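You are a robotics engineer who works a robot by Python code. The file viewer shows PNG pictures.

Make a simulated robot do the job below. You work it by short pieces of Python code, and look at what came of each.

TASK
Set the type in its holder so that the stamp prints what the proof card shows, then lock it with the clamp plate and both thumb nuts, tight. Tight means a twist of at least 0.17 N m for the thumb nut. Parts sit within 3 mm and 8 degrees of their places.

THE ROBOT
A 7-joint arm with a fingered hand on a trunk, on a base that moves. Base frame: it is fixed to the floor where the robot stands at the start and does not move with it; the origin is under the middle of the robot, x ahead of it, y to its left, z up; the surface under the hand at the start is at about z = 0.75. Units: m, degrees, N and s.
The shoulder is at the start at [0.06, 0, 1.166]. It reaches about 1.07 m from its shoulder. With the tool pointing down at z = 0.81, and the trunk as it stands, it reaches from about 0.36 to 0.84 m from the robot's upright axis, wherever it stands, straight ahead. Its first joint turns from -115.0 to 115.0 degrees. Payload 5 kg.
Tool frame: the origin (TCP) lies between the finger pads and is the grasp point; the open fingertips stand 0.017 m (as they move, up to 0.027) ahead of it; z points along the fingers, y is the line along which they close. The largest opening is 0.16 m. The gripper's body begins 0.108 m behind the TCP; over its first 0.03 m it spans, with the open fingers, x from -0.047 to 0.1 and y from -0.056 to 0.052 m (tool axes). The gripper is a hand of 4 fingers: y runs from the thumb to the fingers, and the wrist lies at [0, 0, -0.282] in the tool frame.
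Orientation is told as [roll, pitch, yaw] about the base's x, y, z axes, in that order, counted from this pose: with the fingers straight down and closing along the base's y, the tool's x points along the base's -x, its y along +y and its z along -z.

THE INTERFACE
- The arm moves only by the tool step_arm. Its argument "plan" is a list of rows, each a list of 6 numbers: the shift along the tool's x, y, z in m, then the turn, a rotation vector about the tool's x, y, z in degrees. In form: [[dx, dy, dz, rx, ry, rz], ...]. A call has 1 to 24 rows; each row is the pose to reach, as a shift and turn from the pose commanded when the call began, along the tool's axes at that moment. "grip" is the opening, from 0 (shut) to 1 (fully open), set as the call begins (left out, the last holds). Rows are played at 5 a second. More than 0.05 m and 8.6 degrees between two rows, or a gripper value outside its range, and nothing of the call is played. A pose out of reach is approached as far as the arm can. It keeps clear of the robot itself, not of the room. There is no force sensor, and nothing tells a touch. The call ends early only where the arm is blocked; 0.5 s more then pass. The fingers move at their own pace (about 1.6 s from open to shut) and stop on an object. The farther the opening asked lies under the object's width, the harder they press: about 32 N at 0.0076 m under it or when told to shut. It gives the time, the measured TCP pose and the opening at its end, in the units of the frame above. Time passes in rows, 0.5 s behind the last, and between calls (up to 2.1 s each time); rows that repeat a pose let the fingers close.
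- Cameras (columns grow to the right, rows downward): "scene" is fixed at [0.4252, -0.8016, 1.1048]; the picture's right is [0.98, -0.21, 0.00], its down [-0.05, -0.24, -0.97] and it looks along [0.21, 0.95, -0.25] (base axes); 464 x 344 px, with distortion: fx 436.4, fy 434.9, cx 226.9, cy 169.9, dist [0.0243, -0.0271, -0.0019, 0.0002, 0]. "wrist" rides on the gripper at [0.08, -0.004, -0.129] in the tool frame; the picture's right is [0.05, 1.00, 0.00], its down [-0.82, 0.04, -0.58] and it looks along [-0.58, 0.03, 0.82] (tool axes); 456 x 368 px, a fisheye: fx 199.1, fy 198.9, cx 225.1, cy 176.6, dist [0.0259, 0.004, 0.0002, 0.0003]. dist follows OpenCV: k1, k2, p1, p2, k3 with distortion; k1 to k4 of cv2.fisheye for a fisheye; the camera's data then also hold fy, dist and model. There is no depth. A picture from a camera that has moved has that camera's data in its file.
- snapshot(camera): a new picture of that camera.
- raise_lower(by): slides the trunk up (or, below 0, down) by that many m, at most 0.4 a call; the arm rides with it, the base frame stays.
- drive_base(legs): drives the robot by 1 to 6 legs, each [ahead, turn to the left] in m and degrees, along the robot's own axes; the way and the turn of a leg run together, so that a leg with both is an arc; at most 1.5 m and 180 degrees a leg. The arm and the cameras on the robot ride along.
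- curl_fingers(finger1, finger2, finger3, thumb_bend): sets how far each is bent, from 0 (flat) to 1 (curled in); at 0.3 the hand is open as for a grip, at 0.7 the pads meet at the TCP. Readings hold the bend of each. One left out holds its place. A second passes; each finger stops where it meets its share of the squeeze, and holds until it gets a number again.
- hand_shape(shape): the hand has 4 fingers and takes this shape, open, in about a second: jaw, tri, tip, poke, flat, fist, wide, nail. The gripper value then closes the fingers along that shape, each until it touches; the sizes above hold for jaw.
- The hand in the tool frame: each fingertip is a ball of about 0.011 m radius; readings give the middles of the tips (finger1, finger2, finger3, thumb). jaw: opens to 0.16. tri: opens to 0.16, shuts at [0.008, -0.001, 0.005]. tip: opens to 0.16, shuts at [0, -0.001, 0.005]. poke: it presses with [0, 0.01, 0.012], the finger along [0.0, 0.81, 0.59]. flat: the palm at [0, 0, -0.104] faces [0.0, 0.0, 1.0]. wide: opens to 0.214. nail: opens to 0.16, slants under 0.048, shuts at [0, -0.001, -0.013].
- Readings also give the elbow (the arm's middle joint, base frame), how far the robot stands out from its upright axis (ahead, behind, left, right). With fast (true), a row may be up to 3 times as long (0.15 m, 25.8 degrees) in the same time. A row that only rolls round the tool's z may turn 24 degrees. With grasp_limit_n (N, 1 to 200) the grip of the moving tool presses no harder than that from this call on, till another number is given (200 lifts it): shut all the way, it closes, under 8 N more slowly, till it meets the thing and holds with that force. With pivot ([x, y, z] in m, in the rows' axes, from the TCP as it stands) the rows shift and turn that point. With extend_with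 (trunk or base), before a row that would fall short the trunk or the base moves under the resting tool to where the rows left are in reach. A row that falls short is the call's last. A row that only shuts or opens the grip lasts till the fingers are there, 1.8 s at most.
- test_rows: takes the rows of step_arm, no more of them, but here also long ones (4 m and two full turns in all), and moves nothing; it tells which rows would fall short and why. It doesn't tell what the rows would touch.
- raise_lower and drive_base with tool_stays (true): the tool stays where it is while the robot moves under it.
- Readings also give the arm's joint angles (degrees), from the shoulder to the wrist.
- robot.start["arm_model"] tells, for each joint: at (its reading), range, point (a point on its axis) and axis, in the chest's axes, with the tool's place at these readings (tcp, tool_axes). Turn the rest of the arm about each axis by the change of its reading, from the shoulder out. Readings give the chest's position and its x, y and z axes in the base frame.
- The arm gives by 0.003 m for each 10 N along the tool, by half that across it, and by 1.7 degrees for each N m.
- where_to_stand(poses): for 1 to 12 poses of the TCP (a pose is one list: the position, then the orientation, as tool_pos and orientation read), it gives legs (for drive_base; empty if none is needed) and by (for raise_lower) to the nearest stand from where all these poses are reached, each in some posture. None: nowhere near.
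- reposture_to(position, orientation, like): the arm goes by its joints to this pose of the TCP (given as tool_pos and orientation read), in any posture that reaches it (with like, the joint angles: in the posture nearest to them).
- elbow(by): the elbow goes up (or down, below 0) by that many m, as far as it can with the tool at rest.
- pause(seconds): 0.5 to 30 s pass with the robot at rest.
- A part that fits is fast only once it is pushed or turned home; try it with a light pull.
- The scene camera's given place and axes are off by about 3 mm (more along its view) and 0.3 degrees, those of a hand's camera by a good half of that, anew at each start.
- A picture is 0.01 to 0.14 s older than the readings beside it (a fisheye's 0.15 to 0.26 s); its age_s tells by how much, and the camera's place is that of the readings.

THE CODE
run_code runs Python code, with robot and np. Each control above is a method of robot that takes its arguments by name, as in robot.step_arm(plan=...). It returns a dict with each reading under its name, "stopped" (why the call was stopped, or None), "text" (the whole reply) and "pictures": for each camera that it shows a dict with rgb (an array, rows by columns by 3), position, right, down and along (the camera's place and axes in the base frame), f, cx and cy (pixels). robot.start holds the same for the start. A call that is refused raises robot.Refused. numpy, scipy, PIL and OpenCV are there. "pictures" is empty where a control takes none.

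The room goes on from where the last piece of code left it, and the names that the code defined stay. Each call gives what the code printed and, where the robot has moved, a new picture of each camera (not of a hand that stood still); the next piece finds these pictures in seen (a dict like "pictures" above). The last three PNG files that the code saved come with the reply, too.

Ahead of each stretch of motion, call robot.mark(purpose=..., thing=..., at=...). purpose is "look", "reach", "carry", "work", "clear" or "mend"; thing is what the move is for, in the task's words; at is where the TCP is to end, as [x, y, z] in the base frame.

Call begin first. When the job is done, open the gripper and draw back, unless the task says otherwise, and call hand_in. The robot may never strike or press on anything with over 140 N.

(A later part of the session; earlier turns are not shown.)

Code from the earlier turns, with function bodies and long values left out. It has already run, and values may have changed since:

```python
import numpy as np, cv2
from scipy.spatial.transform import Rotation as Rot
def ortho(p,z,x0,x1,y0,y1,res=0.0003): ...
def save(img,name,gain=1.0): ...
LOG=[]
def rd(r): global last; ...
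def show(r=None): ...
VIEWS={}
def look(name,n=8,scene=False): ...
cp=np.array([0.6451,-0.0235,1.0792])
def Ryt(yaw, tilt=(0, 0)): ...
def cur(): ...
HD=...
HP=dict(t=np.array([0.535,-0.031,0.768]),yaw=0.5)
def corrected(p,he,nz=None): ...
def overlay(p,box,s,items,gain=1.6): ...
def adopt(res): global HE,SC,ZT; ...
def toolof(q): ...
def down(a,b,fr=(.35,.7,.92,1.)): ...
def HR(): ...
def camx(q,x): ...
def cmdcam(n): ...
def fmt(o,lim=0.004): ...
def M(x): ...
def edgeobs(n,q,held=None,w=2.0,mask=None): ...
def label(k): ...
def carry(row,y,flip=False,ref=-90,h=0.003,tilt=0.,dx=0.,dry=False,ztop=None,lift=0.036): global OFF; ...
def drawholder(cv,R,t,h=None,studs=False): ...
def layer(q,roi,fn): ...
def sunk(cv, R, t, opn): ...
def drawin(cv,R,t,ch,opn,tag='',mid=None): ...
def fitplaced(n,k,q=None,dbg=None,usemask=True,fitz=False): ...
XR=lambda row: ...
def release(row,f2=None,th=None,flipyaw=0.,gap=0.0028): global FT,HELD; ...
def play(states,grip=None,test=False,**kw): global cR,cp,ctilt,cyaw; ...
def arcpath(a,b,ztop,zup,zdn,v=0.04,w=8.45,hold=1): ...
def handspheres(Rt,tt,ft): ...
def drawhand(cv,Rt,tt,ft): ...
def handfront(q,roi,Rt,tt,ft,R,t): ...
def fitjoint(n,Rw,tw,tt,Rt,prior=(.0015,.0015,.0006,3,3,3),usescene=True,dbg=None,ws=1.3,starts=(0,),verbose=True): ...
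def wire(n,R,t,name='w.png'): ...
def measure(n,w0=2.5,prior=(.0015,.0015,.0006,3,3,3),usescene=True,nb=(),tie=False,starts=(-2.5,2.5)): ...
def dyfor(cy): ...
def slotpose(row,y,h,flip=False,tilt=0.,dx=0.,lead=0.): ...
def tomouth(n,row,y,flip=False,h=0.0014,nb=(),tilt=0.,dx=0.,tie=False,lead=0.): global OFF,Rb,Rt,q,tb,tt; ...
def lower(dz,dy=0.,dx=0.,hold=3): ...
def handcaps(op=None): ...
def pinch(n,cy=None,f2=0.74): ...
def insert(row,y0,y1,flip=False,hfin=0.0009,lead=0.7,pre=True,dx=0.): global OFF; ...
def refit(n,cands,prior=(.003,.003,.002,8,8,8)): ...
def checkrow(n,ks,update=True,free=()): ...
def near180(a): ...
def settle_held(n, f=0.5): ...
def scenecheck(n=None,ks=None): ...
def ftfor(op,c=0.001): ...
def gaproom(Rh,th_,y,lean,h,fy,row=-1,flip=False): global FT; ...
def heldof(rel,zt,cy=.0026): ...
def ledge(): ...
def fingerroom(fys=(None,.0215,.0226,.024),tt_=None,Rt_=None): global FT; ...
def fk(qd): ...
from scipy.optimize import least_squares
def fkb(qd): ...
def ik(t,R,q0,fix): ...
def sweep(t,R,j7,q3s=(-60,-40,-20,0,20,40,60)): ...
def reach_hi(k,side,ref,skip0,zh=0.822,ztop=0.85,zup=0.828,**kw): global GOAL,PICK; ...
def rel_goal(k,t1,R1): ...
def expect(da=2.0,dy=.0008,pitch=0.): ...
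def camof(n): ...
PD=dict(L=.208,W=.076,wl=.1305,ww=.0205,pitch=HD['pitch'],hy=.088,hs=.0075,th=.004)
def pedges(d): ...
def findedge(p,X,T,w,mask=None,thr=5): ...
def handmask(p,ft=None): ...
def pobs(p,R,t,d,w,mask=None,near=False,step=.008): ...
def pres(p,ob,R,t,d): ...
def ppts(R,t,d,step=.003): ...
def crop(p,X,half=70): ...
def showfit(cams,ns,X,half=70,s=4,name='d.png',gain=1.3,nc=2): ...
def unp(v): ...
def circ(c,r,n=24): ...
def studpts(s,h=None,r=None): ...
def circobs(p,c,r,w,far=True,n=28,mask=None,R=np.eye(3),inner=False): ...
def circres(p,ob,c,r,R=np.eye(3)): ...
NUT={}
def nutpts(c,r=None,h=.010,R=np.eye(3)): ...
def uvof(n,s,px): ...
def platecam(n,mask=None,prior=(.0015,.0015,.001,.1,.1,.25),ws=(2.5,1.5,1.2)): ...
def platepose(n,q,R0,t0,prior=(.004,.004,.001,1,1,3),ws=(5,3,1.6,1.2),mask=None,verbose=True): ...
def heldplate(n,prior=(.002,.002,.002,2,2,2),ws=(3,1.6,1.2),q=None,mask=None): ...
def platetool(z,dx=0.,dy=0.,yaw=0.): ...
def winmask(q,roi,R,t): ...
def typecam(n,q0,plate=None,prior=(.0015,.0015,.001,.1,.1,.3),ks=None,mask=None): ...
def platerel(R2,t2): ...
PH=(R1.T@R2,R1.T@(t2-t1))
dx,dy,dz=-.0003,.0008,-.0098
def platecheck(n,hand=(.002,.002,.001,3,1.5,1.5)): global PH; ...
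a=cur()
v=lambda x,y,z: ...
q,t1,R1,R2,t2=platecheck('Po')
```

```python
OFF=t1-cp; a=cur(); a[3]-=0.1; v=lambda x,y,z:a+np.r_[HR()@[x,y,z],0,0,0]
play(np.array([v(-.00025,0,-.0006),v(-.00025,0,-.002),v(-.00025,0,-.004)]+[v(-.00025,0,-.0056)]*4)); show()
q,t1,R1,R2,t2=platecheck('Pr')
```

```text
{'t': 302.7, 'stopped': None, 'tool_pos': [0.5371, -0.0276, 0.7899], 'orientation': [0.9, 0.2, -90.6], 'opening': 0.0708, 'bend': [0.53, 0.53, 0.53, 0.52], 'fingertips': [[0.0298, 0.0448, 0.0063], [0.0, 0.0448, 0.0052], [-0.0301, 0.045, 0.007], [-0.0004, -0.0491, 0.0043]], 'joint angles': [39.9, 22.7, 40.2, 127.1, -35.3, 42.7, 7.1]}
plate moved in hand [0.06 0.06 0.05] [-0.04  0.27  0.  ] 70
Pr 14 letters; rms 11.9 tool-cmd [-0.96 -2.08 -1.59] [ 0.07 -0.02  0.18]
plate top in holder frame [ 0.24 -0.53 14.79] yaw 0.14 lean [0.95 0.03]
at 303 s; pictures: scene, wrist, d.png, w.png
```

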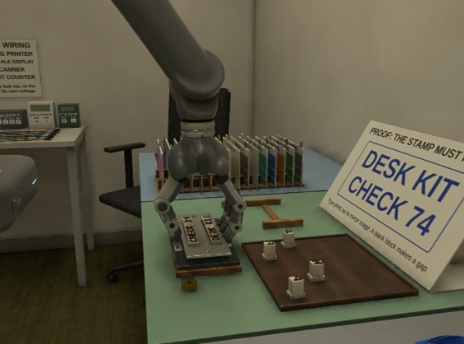

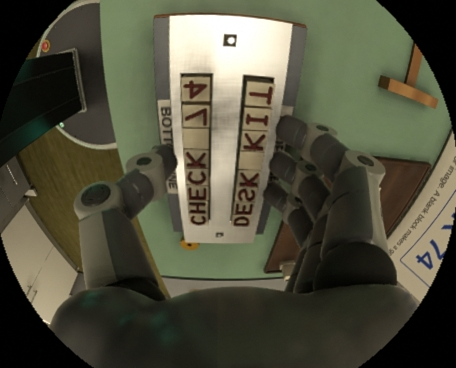

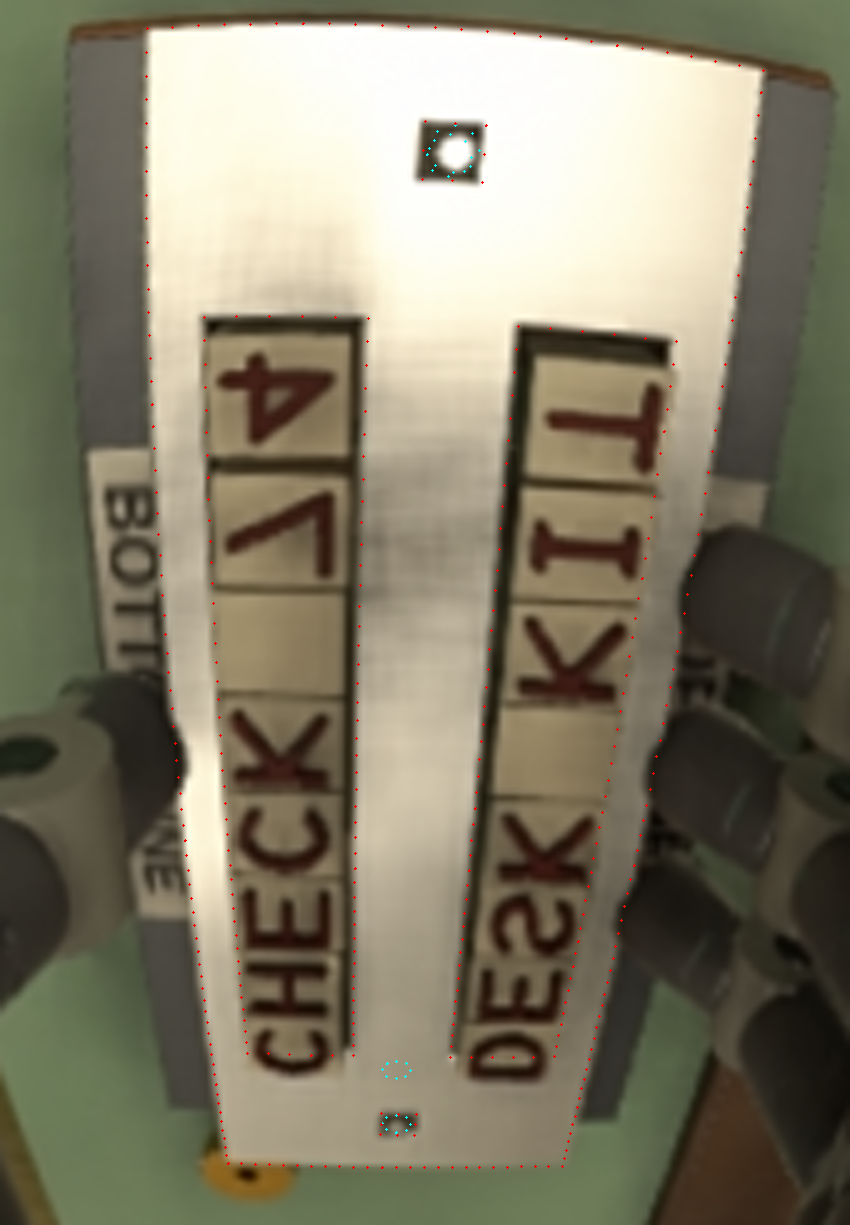

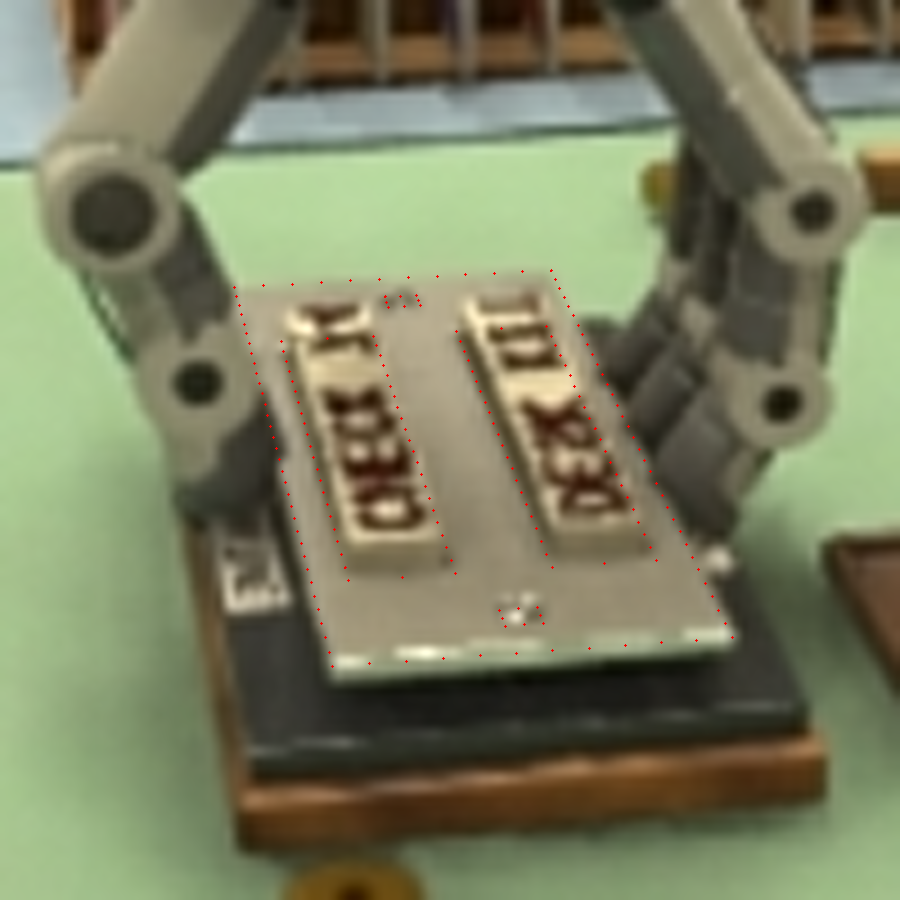

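```python
seen_=set()
for l in LOG:
    key=(l.get('shape'),round(l.get('opening',0),2))
    if key in seen_ or l.get('shape') in(None,): continue
    seen_.add(key); print(l['t'],l['shape'],l['opening'],l['bend'],l['fingertips'])
```

```text
1.2 jaw 0.1602 [0.3, 0.3, 0.3, 0.3] [[0.0301, 0.0899, 0.0071], [0.0001, 0.0902, 0.0074], [-0.0298, 0.0903, 0.0069], [0.0002, -0.0919, 0.0043]]
2.1 tip 0.1602 [0.03, 0.3, 0.03, 0.26] [[0.0306, 0.122, -0.0124], [0.0001, 0.0902, 0.0074], [-0.03, 0.1221, -0.0129], [0.0002, -0.0935, 0.0038]]
7.7 tip 0.0369 [0.01, 0.63, 0.01, 0.58] [[0.029, 0.1243, -0.0149], [0.0005, 0.0241, 0.0057], [-0.0301, 0.1249, -0.0148], [-0.0002, -0.0364, 0.0051]]
8.4 tip 0.0267 [0.05, 0.68, 0.05, 0.62] [[0.0301, 0.1201, -0.0101], [0.0002, 0.017, 0.0036], [-0.0301, 0.1203, -0.0099], [0.0001, -0.0252, 0.0037]]
9.9 tip 0.0249 [0.02, 0.64, 0.02, 0.64] [[0.0304, 0.1228, -0.0132], [0.0002, 0.0226, 0.006], [-0.0303, 0.1231, -0.0131], [0.0003, -0.0241, 0.0041]]
14.1 tip 0.0123 [0.04, 0.68, 0.04, 0.66] [[0.0301, 0.1212, -0.0119], [-0.0001, 0.015, 0.0063], [-0.0295, 0.1207, -0.0122], [0.0, -0.0199, 0.0045]]
21.6 fingers 0.1186 [0.14, 0.68, 0.15, 0.66] [[0.0295, 0.1113, -0.0042], [-0.0001, 0.015, 0.0063], [-0.0299, 0.1099, -0.0038], [0.0006, -0.0189, 0.004]]
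22.9 fingers 0.1371 [0.01, 0.64, 0.01, 0.64] [[0.0292, 0.1237, -0.0145], [0.0002, 0.0219, 0.0067], [-0.0298, 0.1262, -0.0158], [0.0004, -0.0239, 0.0035]]
28.5 fingers 0.1297 [0.02, 0.65, 0.0, 0.69] [[0.0304, 0.1226, -0.0129], [0.0004, 0.0205, 0.0073], [-0.0304, 0.1249, -0.0149], [0.0005, -0.0168, 0.005]]
285.8 jaw 0.092 [0.48, 0.48, 0.48, 0.46] [[0.0306, 0.0538, 0.006], [-0.0001, 0.0551, 0.0067], [-0.0299, 0.0552, 0.0064], [-0.0008, -0.0606, 0.0041]]
288.4 jaw 0.0588 [0.55, 0.55, 0.55, 0.55] [[0.0294, 0.0413, 0.0057], [-0.0001, 0.0411, 0.0058], [-0.0303, 0.0405, 0.0063], [0.0002, -0.0378, 0.0016]]
291.7 jaw 0.0707 [0.52, 0.52, 0.52, 0.52] [[0.0307, 0.0459, 0.0066], [0.0001, 0.0457, 0.0065], [-0.0306, 0.0454, 0.0056], [-0.0004, -0.0491, 0.0043]]
at 303 s; pictures: none, as the robot has not moved
```

```python
a=cur(); v=lambda x,y,z:a+np.r_[HR()@[x,y,z],0,0,0]
play(np.array([v(0,0,-.0016)]*2)); show()
robot.mark(purpose='clear',thing='clamp plate',at=[float(cp[0]),float(cp[1]),0.82])
play(np.array([v(0,0,-.0016),v(0,0,-.0016),v(0,0,.001),v(0,0,.008),v(0,0,.02),v(0,0,.032)]),grip=0.55); show()
look('Pd',scene=True); OFF=np.array([-.001,-.002,-.001])
q=typecam('Pd',cmdcam('Pd'))
R2,t2=platepose('Pd',q,HR(),HP['t']+[0,0,.0045],prior=(.002,.002,.002,2,2,1),ws=(2.5,1.5,1.2)); platerel(R2,t2)
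save(overlay(q,np.array([150,20,300,225]),5,[(np.vstack([studpts(1),studpts(-1)]),(0,255,255)),(ppts(R2,t2,PD),(255,0,0))],1.0),'d.png')
p=corrected(VIEWS['Pds'],SC); X=ppts(R2,t2,PD,.006); save(overlay(p,crop(p,X,50),9,[(X,(255,0,0))],1.7),'w.png')
```

```text
{'t': 303.2, 'stopped': None, 'tool_pos': [0.5378, -0.0256, 0.7895], 'orientation': [1.0, 0.1, -90.6], 'opening': 0.0708, 'bend': [0.53, 0.53, 0.53, 0.52], 'fingertips': [[0.0298, 0.0448, 0.0063], [0.0, 0.0448, 0.0052], [-0.0301, 0.045, 0.007], [-0.0004, -0.0491, 0.0043]], 'joint angles': [39.6, 22.7, 40.0, 127.2, -35.4, 42.4, 7.5]}
{'t': 305.7, 'stopped': None, 'tool_pos': [0.5376, -0.0278, 0.8219], 'orientation': [0.9, 0.2, -90.5], 'opening': 0.0877, 'bend': [0.48, 0.48, 0.48, 0.48], 'fingertips': [[0.03, 0.055, 0.0053], [-0.0004, 0.0551, 0.0062], [-0.0304, 0.0549, 0.0066], [-0.0005, -0.0558, 0.0037]], 'joint angles': [42.7, 18.4, 43.0, 126.3, -31.4, 47.3, 1.4]}
Pd 14 letters; rms 17.4 tool-cmd [-1.42 -1.72 -1.91] [-0.05  0.73  0.13]
Pd 109 mad 0.18 shift [ 0.19 -0.02 -0.45] [ 0.28  0.31 -0.01]
plate top in holder frame [ 0.19 -0.02  4.05] yaw -0.01 lean [ 0.31 -0.27]
at 306 s; pictures: scene, wrist, d.png, w.png
```

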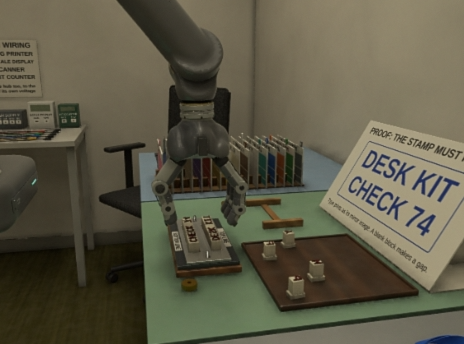

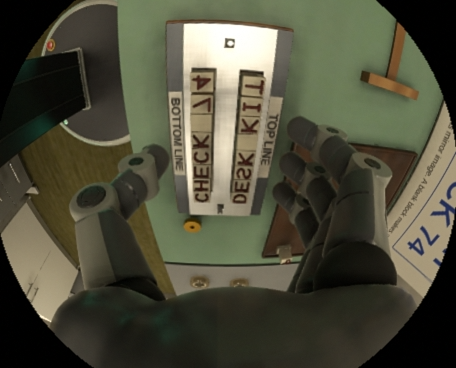

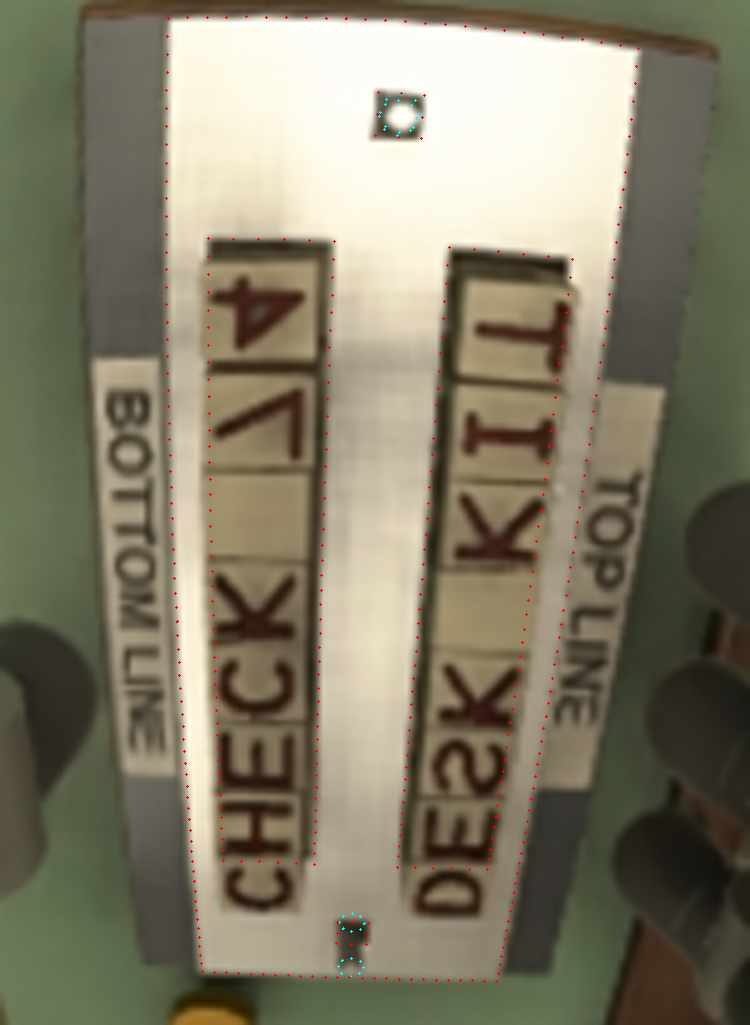

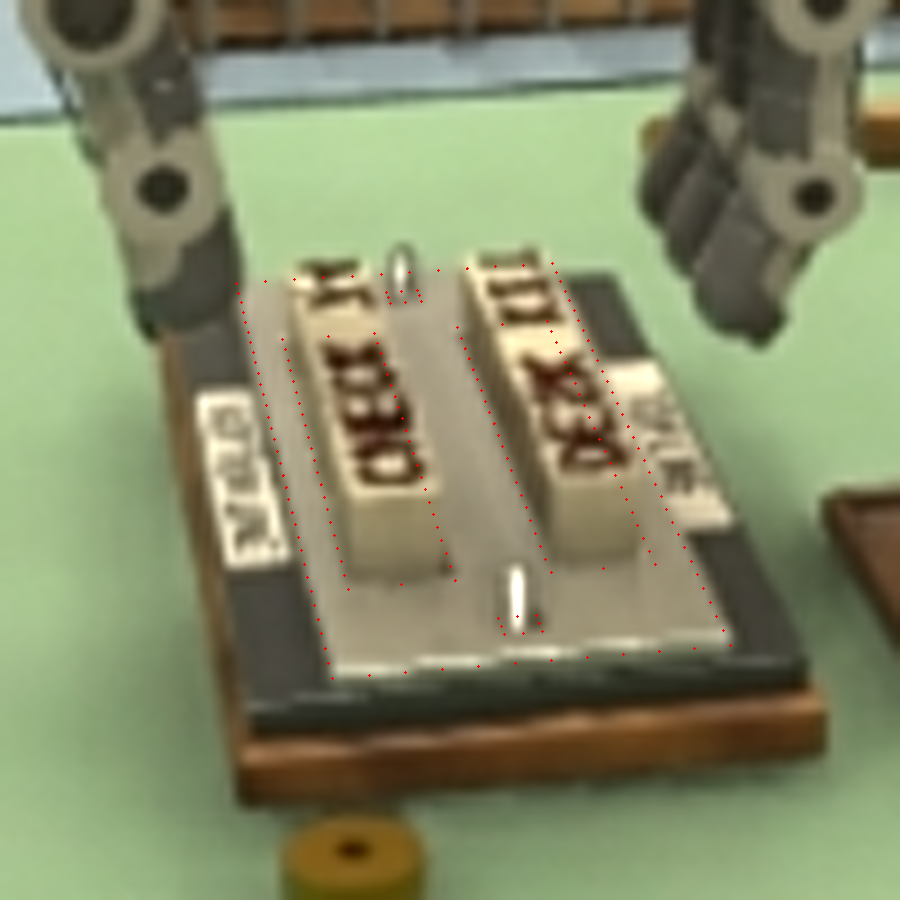

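```python
PSEAT=(HR().copy(),HP['t']+HR()@[.0002,0,.0042])
OFF=np.array([-.0012,-.0014,-.0008]); nA=NUT['A'][:3].copy()
hv=np.r_[nA[:2]-OFF[:2],0.818,-100,0,0]
robot.mark(purpose='reach',thing='thumb nut',at=[float(nA[0]),float(nA[1]),0.765])
play(arcpath(cur(),hv,0.826,0.822,0.818,hold=0)); r=robot.hand_shape(shape='nail'); rd(r); show()
g=hv.copy(); g[2]=0.790
play(down(cur(),g,(.05,.15,.3,.5,.7,.88,1.,1.,1.)),grip=0.22,grasp_limit_n=5); show()
look('Nh',scene=True)
p=corrected(VIEWS['Nhs'],SC); save(overlay(p,crop(p,np.array([[.52,-.175,.79]]),60),8,[(nutpts(nA,h=.0085),(255,0,0))],1.8),'w.png')
q=cmdcam('Nh'); save(overlay(q,np.array([120,60,340,230]),5,[(nutpts(nA,h=.0085),(255,0,0))],1.2),'d.png')
```

```text
{'t': 308.2, 'stopped': None, 'tool_pos': [0.4979, -0.1754, 0.8172], 'orientation': [0.2, 0.1, -99.9], 'opening': 0.1593, 'bend': [0.04, 0.3, 0.03, 0.3], 'fingertips': [[0.0302, 0.1215, -0.0106], [-0.0009, 0.09, 0.0051], [-0.03, 0.1211, -0.0128], [-0.0001, -0.0912, 0.0044]], 'joint angles': [58.6, 18.1, 37.2, 126.2, -28.9, 46.9, -12.2]}
{'t': 310.5, 'stopped': None, 'tool_pos': [0.4975, -0.1719, 0.7876], 'orientation': [0.2, 0.1, -99.9], 'opening': 0.0449, 'bend': [0.02, 0.66, 0.04, 0.43], 'fingertips': [[0.0294, 0.1229, -0.013], [0.0005, 0.0289, -0.0124], [-0.0298, 0.1196, -0.0113], [-0.0001, -0.0332, -0.0146]], 'joint angles': [55.9, 21.5, 34.7, 127.2, -31.3, 42.4, -7.6]}
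at 311 s; pictures: scene, wrist, w.png, d.png
```

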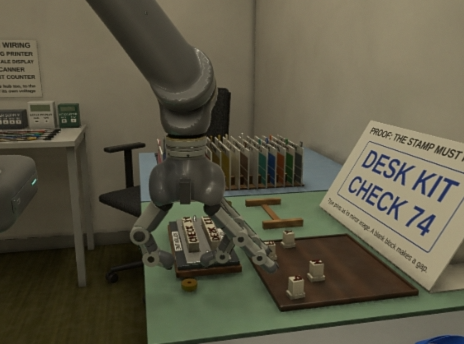

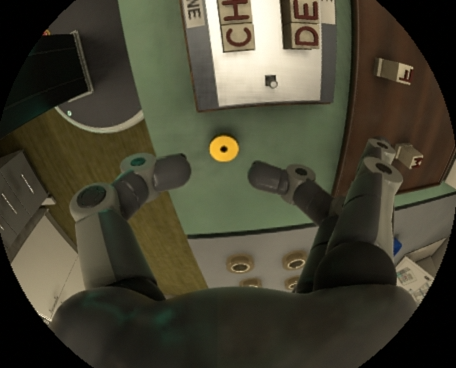

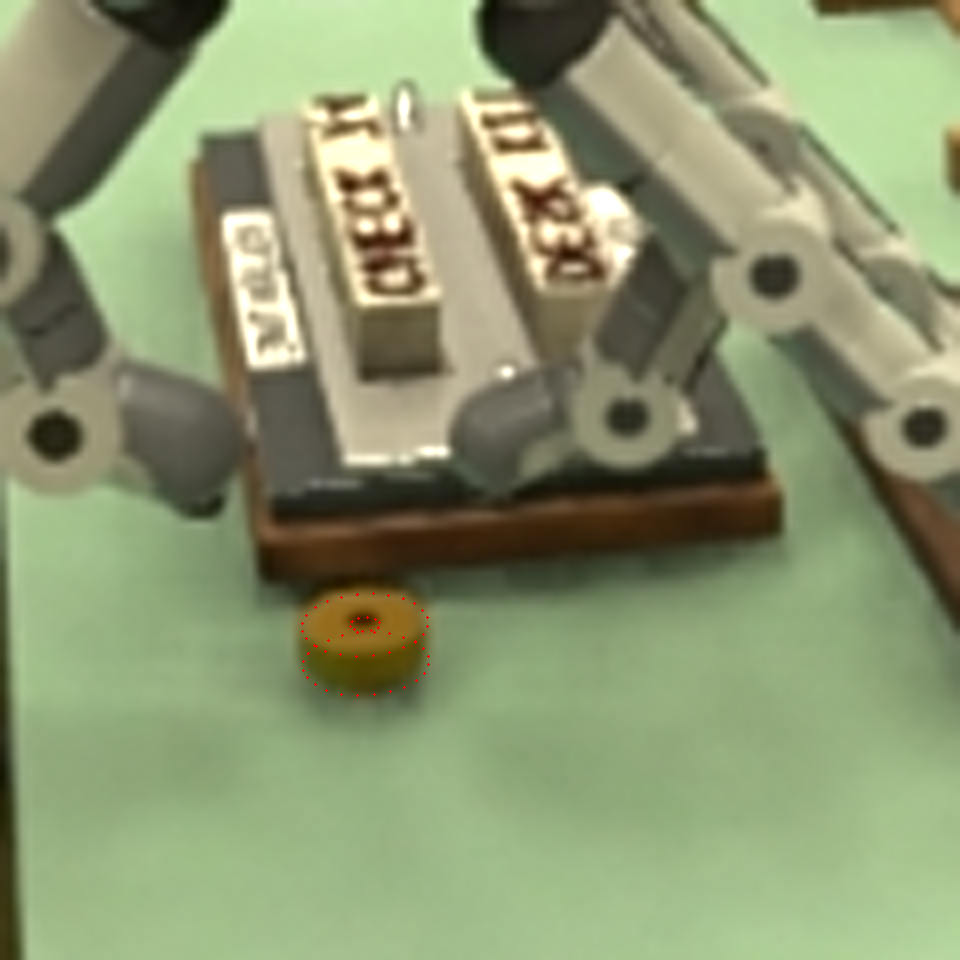

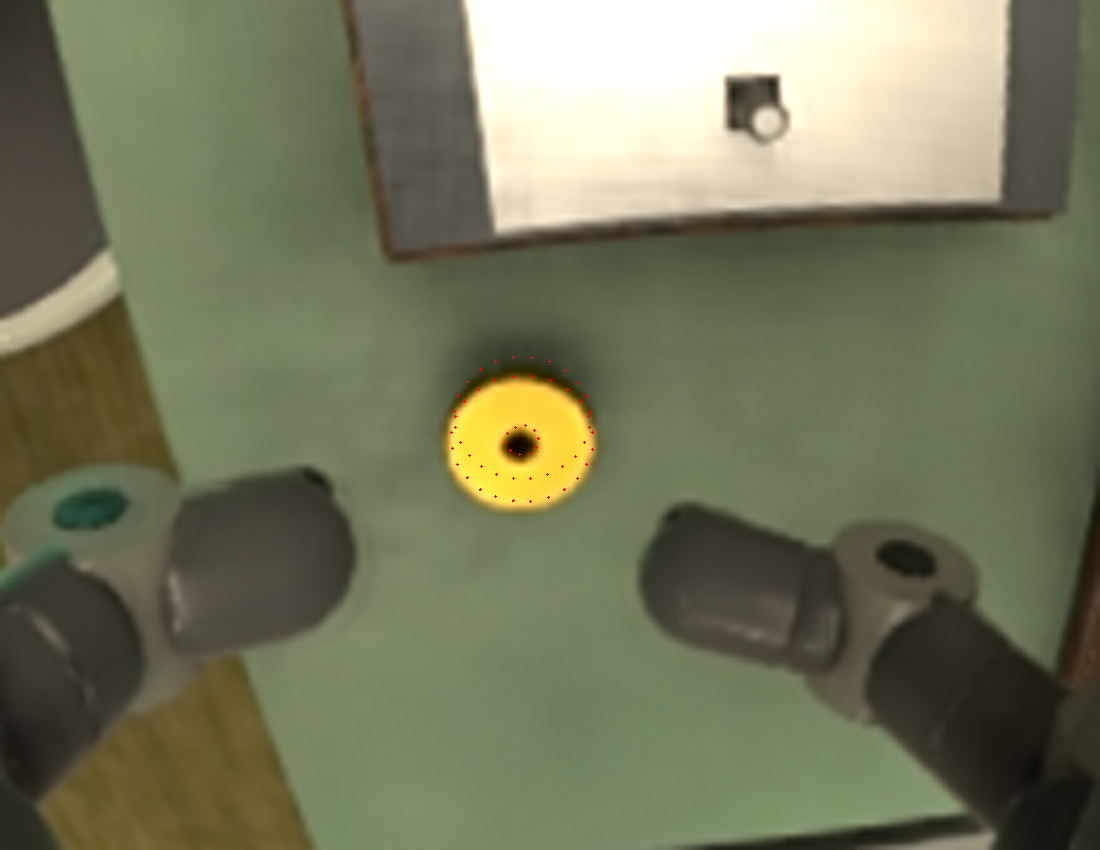

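```python
look('Nh',scene=True); q0=cmdcam('Nh')
def seatcam(n,prior=(.0015,.0015,.001,.1,.1,.25),mask=None,ws=(2.5,1.5,1.2),q0=None):
    q0=q0 or cmdcam(n); z=np.zeros(6); R_,t_=PSEAT; E=pedges(PD)
    for w in ws:
        ob=[o for o in pobs(camx(q0,z),R_,t_,PD,w,mask,step=.005) if E[o[0]][3]=='out']
        z=least_squares(lambda z:np.r_[pres(camx(q0,z),ob,R_,t_,PD)/.3/np.sqrt(max(1,len(ob)/25)),z/np.array(prior)],z,x_scale=[1e-3]*3+[.1]*3,loss='soft_l1').x
    q=camx(q0,z); VIEWS[n]['q']=q; t1,R1=toolof(q)
    print(n,len(ob),'mad %.2f'%np.median(np.abs(pres(q,ob,R_,t_,PD))),'tool-cmd',np.round((t1-VIEWS[n]['cmd'][0])*1e3,2),np.round(z[3:],2)); return q,t1,R1
q,t1,R1=seatcam('Nh')
im=ortho(q,0.762,0.42,0.68,-0.32,-0.08,res=.0003); im=np.clip(im*1.4,0,255).astype(np.uint8)
for xx in np.arange(.44,.68,.02): cv2.line(im,(0,int((.68-xx)/.0003)),(12,int((.68-xx)/.0003)),(255,255,0)); cv2.putText(im,'%.2f'%xx,(14,int((.68-xx)/.0003)+4),0,.4,(255,255,0))
for yy in np.arange(-.30,-.08,.02): cv2.line(im,(int((-.08-yy)/.0003),0),(int((-.08-yy)/.0003),12),(255,255,0)); cv2.putText(im,'%.2f'%yy,(int((-.08-yy)/.0003)-15,24),0,.4,(255,255,0))
save(im,'d.png')
p=camof('C2h'); im=np.clip(ortho(p,0.762,0.52,0.68,-0.32,-0.08,res=.0003)*1.6,0,255).astype(np.uint8); save(im,'w.png')
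```

```text
Nh 40 mad 0.06 tool-cmd [-1.61 -1.85 -2.84] [-0.01  0.01 -0.11]
at 311 s; pictures: d.png, w.png
```

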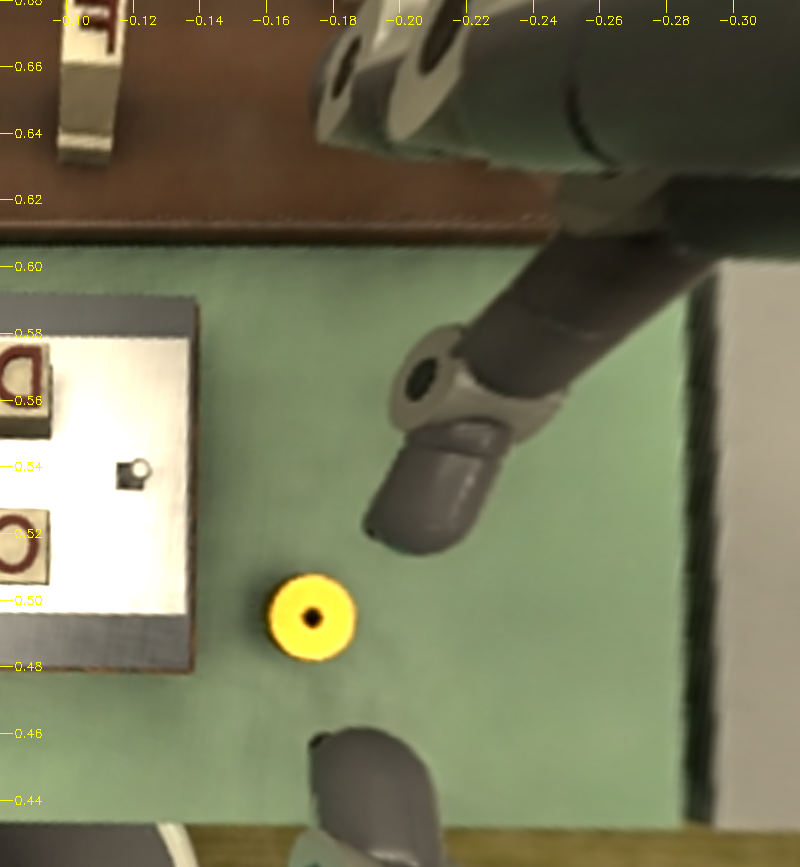

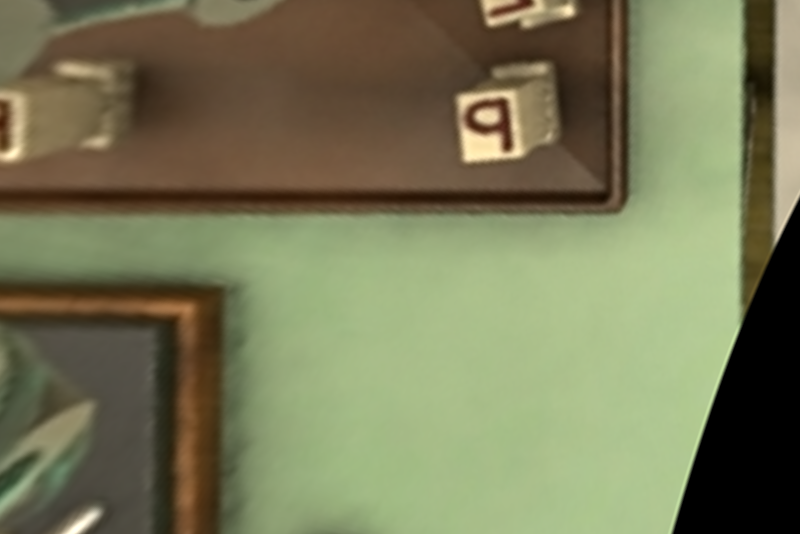

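```python
def nutfit(q,c0,R=np.eye(3),prior=(.003,.003,.0004),ws=(3,1.6,1.2),mask=None,r=None,far=False,tilt=False):
    r=r or NUT['A'][3]; rh=NUT['A'][4]; z=np.zeros(5); P=lambda z:(c0+z[:3],Rot.from_rotvec([z[3],z[4],0],degrees=True).as_matrix()@R)
    for w in ws:
        c,Rn=P(z); o1=circobs(q,c,r,w,far=far,mask=mask,R=Rn,n=36); o2=circobs(q,c,rh,min(w,1.8),far=False,n=12,mask=mask,R=Rn)
        z=least_squares(lambda z:np.r_[circres(q,o1,P(z)[0],r,P(z)[1])/.3,circres(q,o2,P(z)[0],rh,P(z)[1])/.3,z/np.r_[prior,[5 if tilt else .01]*2]],z,x_scale=[1e-3]*3+[1,1],loss='soft_l1').x
    c,Rn=P(z); e=circres(q,o1,c,r,Rn); print('nut',np.round(c,4),'d',np.round(z[:3]*1e3,2),np.round(z[3:],1),len(o1),len(o2),'mad %.2f'%np.median(np.abs(e))); return c,Rn
cA,_=nutfit(q,nA)
OFF=np.array([-.0014,-.0016,-.0012]); psi=-131.; ax=Ryt(psi)[:,0]; tv=-ax[:2]*1.2
R_=Ryt(psi,tv); tgt=np.r_[cA[:2],0]-R_@np.array([0,-.001,-.0135]); tgt[2]=0.7528
g=np.r_[tgt-OFF,psi,tv]; a=cur()
st=[a+(g-a)*np.r_[f,f,z,f,f,f] for f,z in((.15,.05),(.4,.17),(.66,.33),(.9,.52),(1,.72),(1,.88),(1,.97),(1,1),(1,1),(1,1))]
play(np.array(st)); show(); print('read-cmd',np.round((np.array(last['tool_pos'])-cp)*1e3,1))
look('Na',scene=True); q,t1,R1=seatcam('Na'); c_,_=nutfit(q,cA); print('nut in tool',np.round(R1.T@(c_-t1)*1e3,2),'tcp',np.round(t1,4))
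p=corrected(VIEWS['Nas'],SC); save(overlay(p,crop(p,np.array([[.53,-.2,.77]]),60),8,[(nutpts(cA,h=.0085),(255,0,0))],1.8),'w.png')
save(overlay(q,np.array([120,60,340,230]),5,[(nutpts(c_,h=.0085),(255,0,0))],1.2),'d.png')
```

```text
nut [ 0.4948 -0.1736  0.762 ] d [-0.81 -0.26  0.42] [-0.  0.] 36 12 mad 0.13
{'t': 313.4, 'stopped': None, 'tool_pos': [0.4985, -0.1739, 0.7538], 'orientation': [1.0, 0.1, -131.0], 'opening': 0.0354, 'bend': [0.03, 0.66, 0.02, 0.51], 'fingertips': [[0.03, 0.1223, -0.0121], [0.0003, 0.0283, -0.0113], [-0.03, 0.1226, -0.0134], [-0.0001, -0.0301, -0.014]], 'joint angles': [47.4, 24.4, 25.3, 128.3, -30.0, 34.7, 26.3]}
read-cmd [ 1.3 -1.  -0.2]
Na 40 mad 0.14 tool-cmd [-1.52 -2.66 -1.33] [-0.09  0.01 -0.55]
nut [ 0.4949 -0.173   0.7626] d [0.14 0.59 0.62] [-0.  0.] 36 12 mad 0.11
nut in tool [ 1.38 -1.97 -9.96] tcp [ 0.4956 -0.1755  0.7527]
at 313 s; pictures: scene, wrist, w.png, d.png
```

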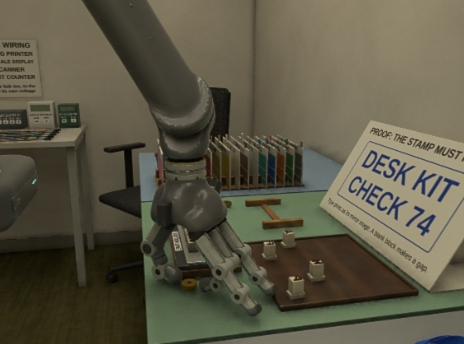

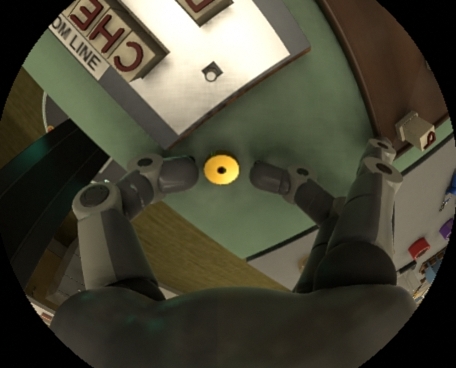

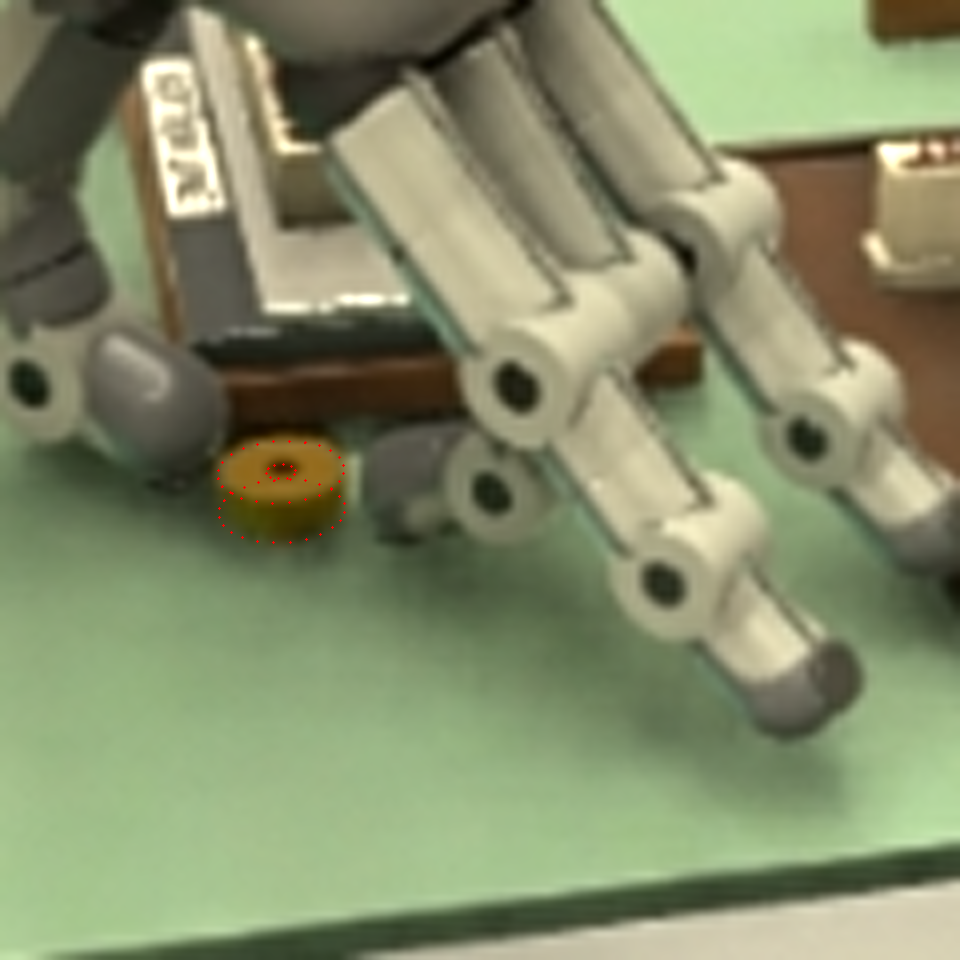

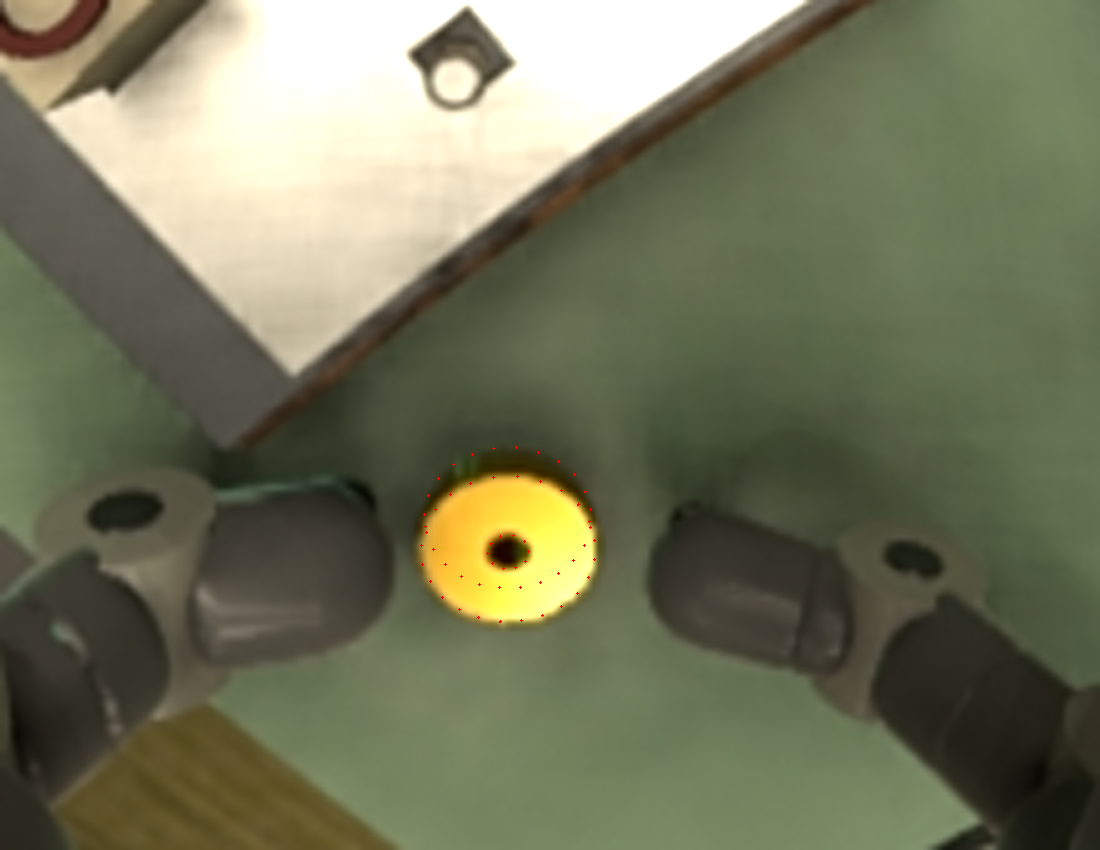

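```python
OFF=t1-cp; g=cur(); g[:3]+=(R1@np.array([.0012,-.0008,0]))*[1,1,0]+[0,0,-.0014]
play(np.array([g,g])); show(); print('read-cmd',np.round((np.array(last['tool_pos'])-cp)*1e3,1))
r=robot.step_arm(plan=[[0,0,0,0,0,0]],grip=0.0,grasp_limit_n=5); rd(r); show()
look('Np',scene=True); q,t1,R1=seatcam('Np'); c_,Rn=nutfit(q,c_,tilt=True); print('nut in tool',np.round(R1.T@(c_-t1)*1e3,2),'tcp',np.round(t1,4))
p=corrected(VIEWS['Nps'],SC); save(overlay(p,crop(p,np.array([[.50,-.175,.765]]),35),12,[(nutpts(cA,h=.0085),(255,0,0))],1.8),'w.png')
save(overlay(q,np.array([165,125,285,215]),9,[(nutpts(c_,h=.0085,R=Rn),(255,0,0))],1.2),'d.png')
```

```text
{'t': 314.3, 'stopped': None, 'tool_pos': [0.4985, -0.1727, 0.7523], 'orientation': [1.4, 0.0, -131.2], 'opening': 0.0354, 'bend': [0.0, 0.66, 0.02, 0.51], 'fingertips': [[0.0305, 0.1249, -0.0152], [0.0003, 0.0283, -0.0113], [-0.03, 0.1226, -0.0134], [-0.0001, -0.0301, -0.014]], 'joint angles': [47.0, 24.5, 25.0, 128.5, -30.1, 34.2, 27.0]}
read-cmd [ 1.1 -1.3 -0.3]
{'t': 315.8, 'stopped': None, 'tool_pos': [0.4988, -0.1731, 0.7528], 'orientation': [1.5, 0.1, -131.2], 'opening': 0.0199, 'bend': [0.09, 0.71, 0.11, 0.54], 'fingertips': [[0.0301, 0.117, -0.0086], [-0.0005, 0.0183, -0.0117], [-0.0301, 0.1128, -0.0054], [-0.0002, -0.025, -0.0141]], 'joint angles': [47.0, 24.4, 25.0, 128.6, -30.1, 34.0, 27.1]}
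Np 40 mad 0.17 tool-cmd [-1.65 -2.28 -1.53] [-0.1   0.02 -0.67]
nut [ 0.4936 -0.1729  0.7625] d [-1.35  0.17 -0.1 ] [-2. -1.] 28 12 mad 0.07
nut in tool [ -0.79  -1.91 -11.46] tcp [ 0.4957 -0.1737  0.7511]
at 316 s; pictures: scene, wrist, w.png, d.png
```

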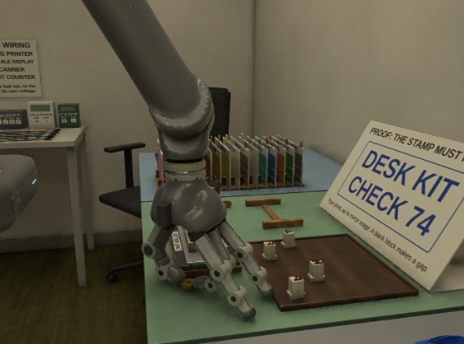

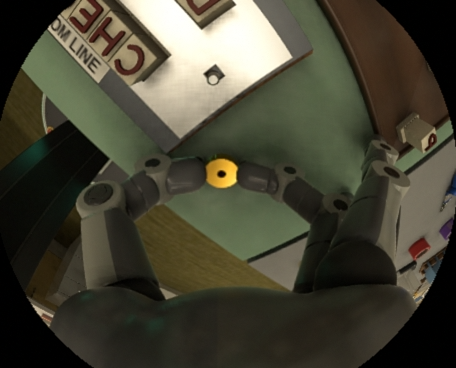

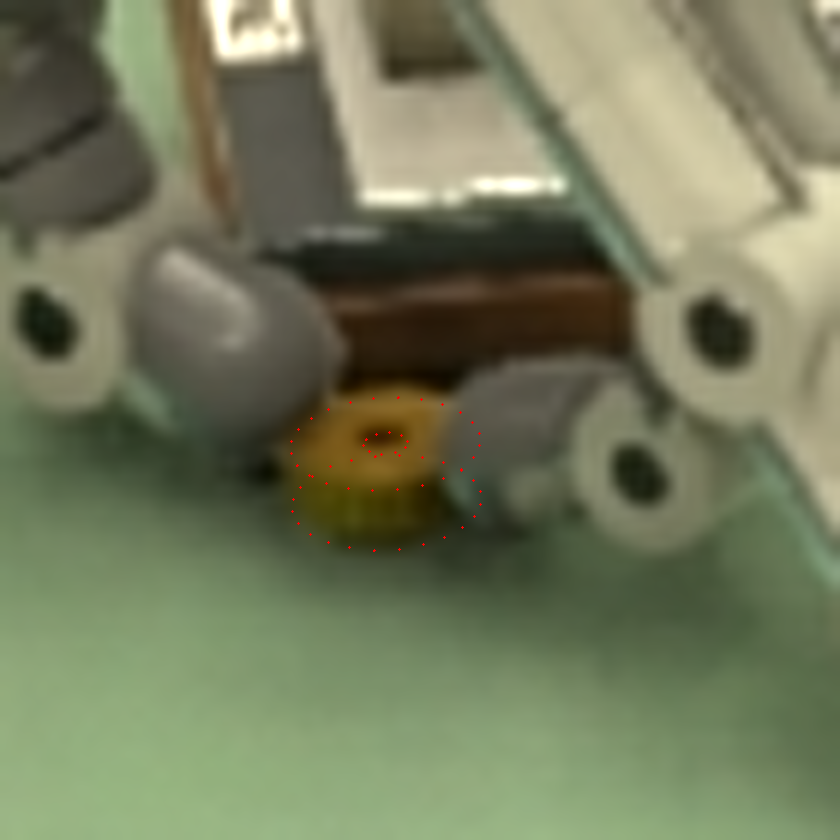

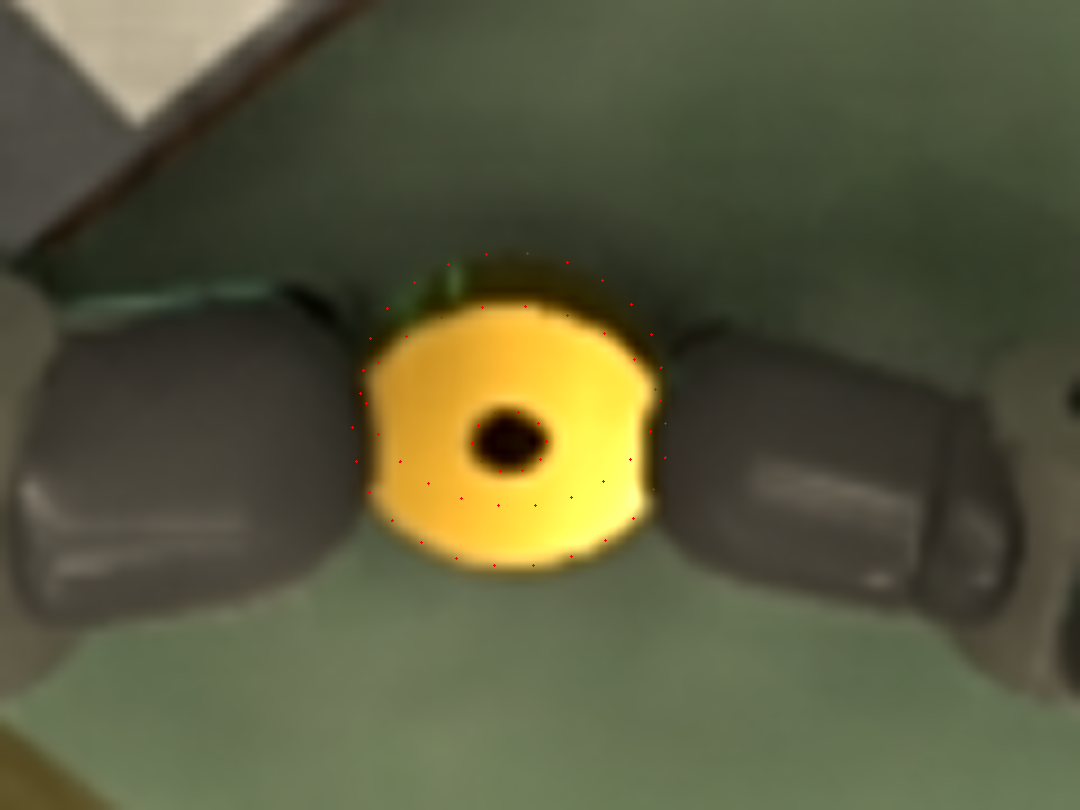

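```python
r=robot.curl_fingers(finger1=0,finger3=0); rd(r); show()
robot.mark(purpose='carry',thing='thumb nut',at=[float(v) for v in HP['t']+HR()@[0,-HD['sy'],.012]])
a=cur(); play(np.array([a+np.r_[0,0,z,0,0,0] for z in(.004,.012,.020,.028,.036,.040,.040)])); show()
look('Nl',scene=True); q,t1,R1=seatcam('Nl'); NH=R1.T@(c_-toolof(VIEWS['Np']['q'])[0])
c2,Rn=nutfit(q,t1+R1@NH,tilt=True,prior=(.003,.003,.001)); print('nut in tool',np.round(R1.T@(c2-t1)*1e3,2),'tcp',np.round(t1,4))
p=corrected(VIEWS['Nls'],SC); X=np.vstack([nutpts(c2,h=.0085,R=Rn),studpts(-1),ppts(*PSEAT,PD,.008)]); save(overlay(p,crop(p,np.array([[.53,-.15,.785]]),45),10,[(X,(255,0,0))],1.8),'w.png')
save(overlay(q,np.array([165,125,285,215]),9,[(nutpts(c2,h=.0085,R=Rn),(255,0,0))],1.2),'d.png')
```

```text
{'t': 317.1, 'stopped': None, 'tool_pos': [0.4985, -0.1728, 0.7527], 'orientation': [1.2, 0.1, -131.0], 'opening': 0.1335, 'bend': [0.04, 0.71, 0.03, 0.55], 'fingertips': [[0.0299, 0.1224, -0.0127], [0.0, 0.0195, -0.0117], [-0.0299, 0.1221, -0.0122], [-0.0002, -0.0237, -0.0143]], 'joint angles': [47.0, 24.5, 25.1, 128.5, -30.1, 34.3, 26.9]}
{'t': 318.6, 'stopped': None, 'tool_pos': [0.4977, -0.1734, 0.7926], 'orientation': [1.2, 0.1, -130.9], 'opening': 0.1322, 'bend': [0.05, 0.71, 0.07, 0.55], 'fingertips': [[0.0296, 0.1202, -0.0112], [0.0, 0.0195, -0.0117], [-0.0299, 0.1169, -0.0077], [-0.0002, -0.0237, -0.0143]], 'joint angles': [49.7, 19.4, 28.0, 127.9, -26.8, 40.3, 20.8]}
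Nl 45 mad 0.07 tool-cmd [-2.36 -1.95 -5.27] [ 0.02 -0.   -0.06]
nut [ 0.4932 -0.1732  0.7975] d [ 0.35 -0.62 -1.22] [ 0.1 -0.1] 28 12 mad 0.11
nut in tool [ -0.98  -1.28 -10.22] tcp [ 0.495  -0.1734  0.7873]
at 319 s; pictures: scene, wrist, w.png, d.png
```

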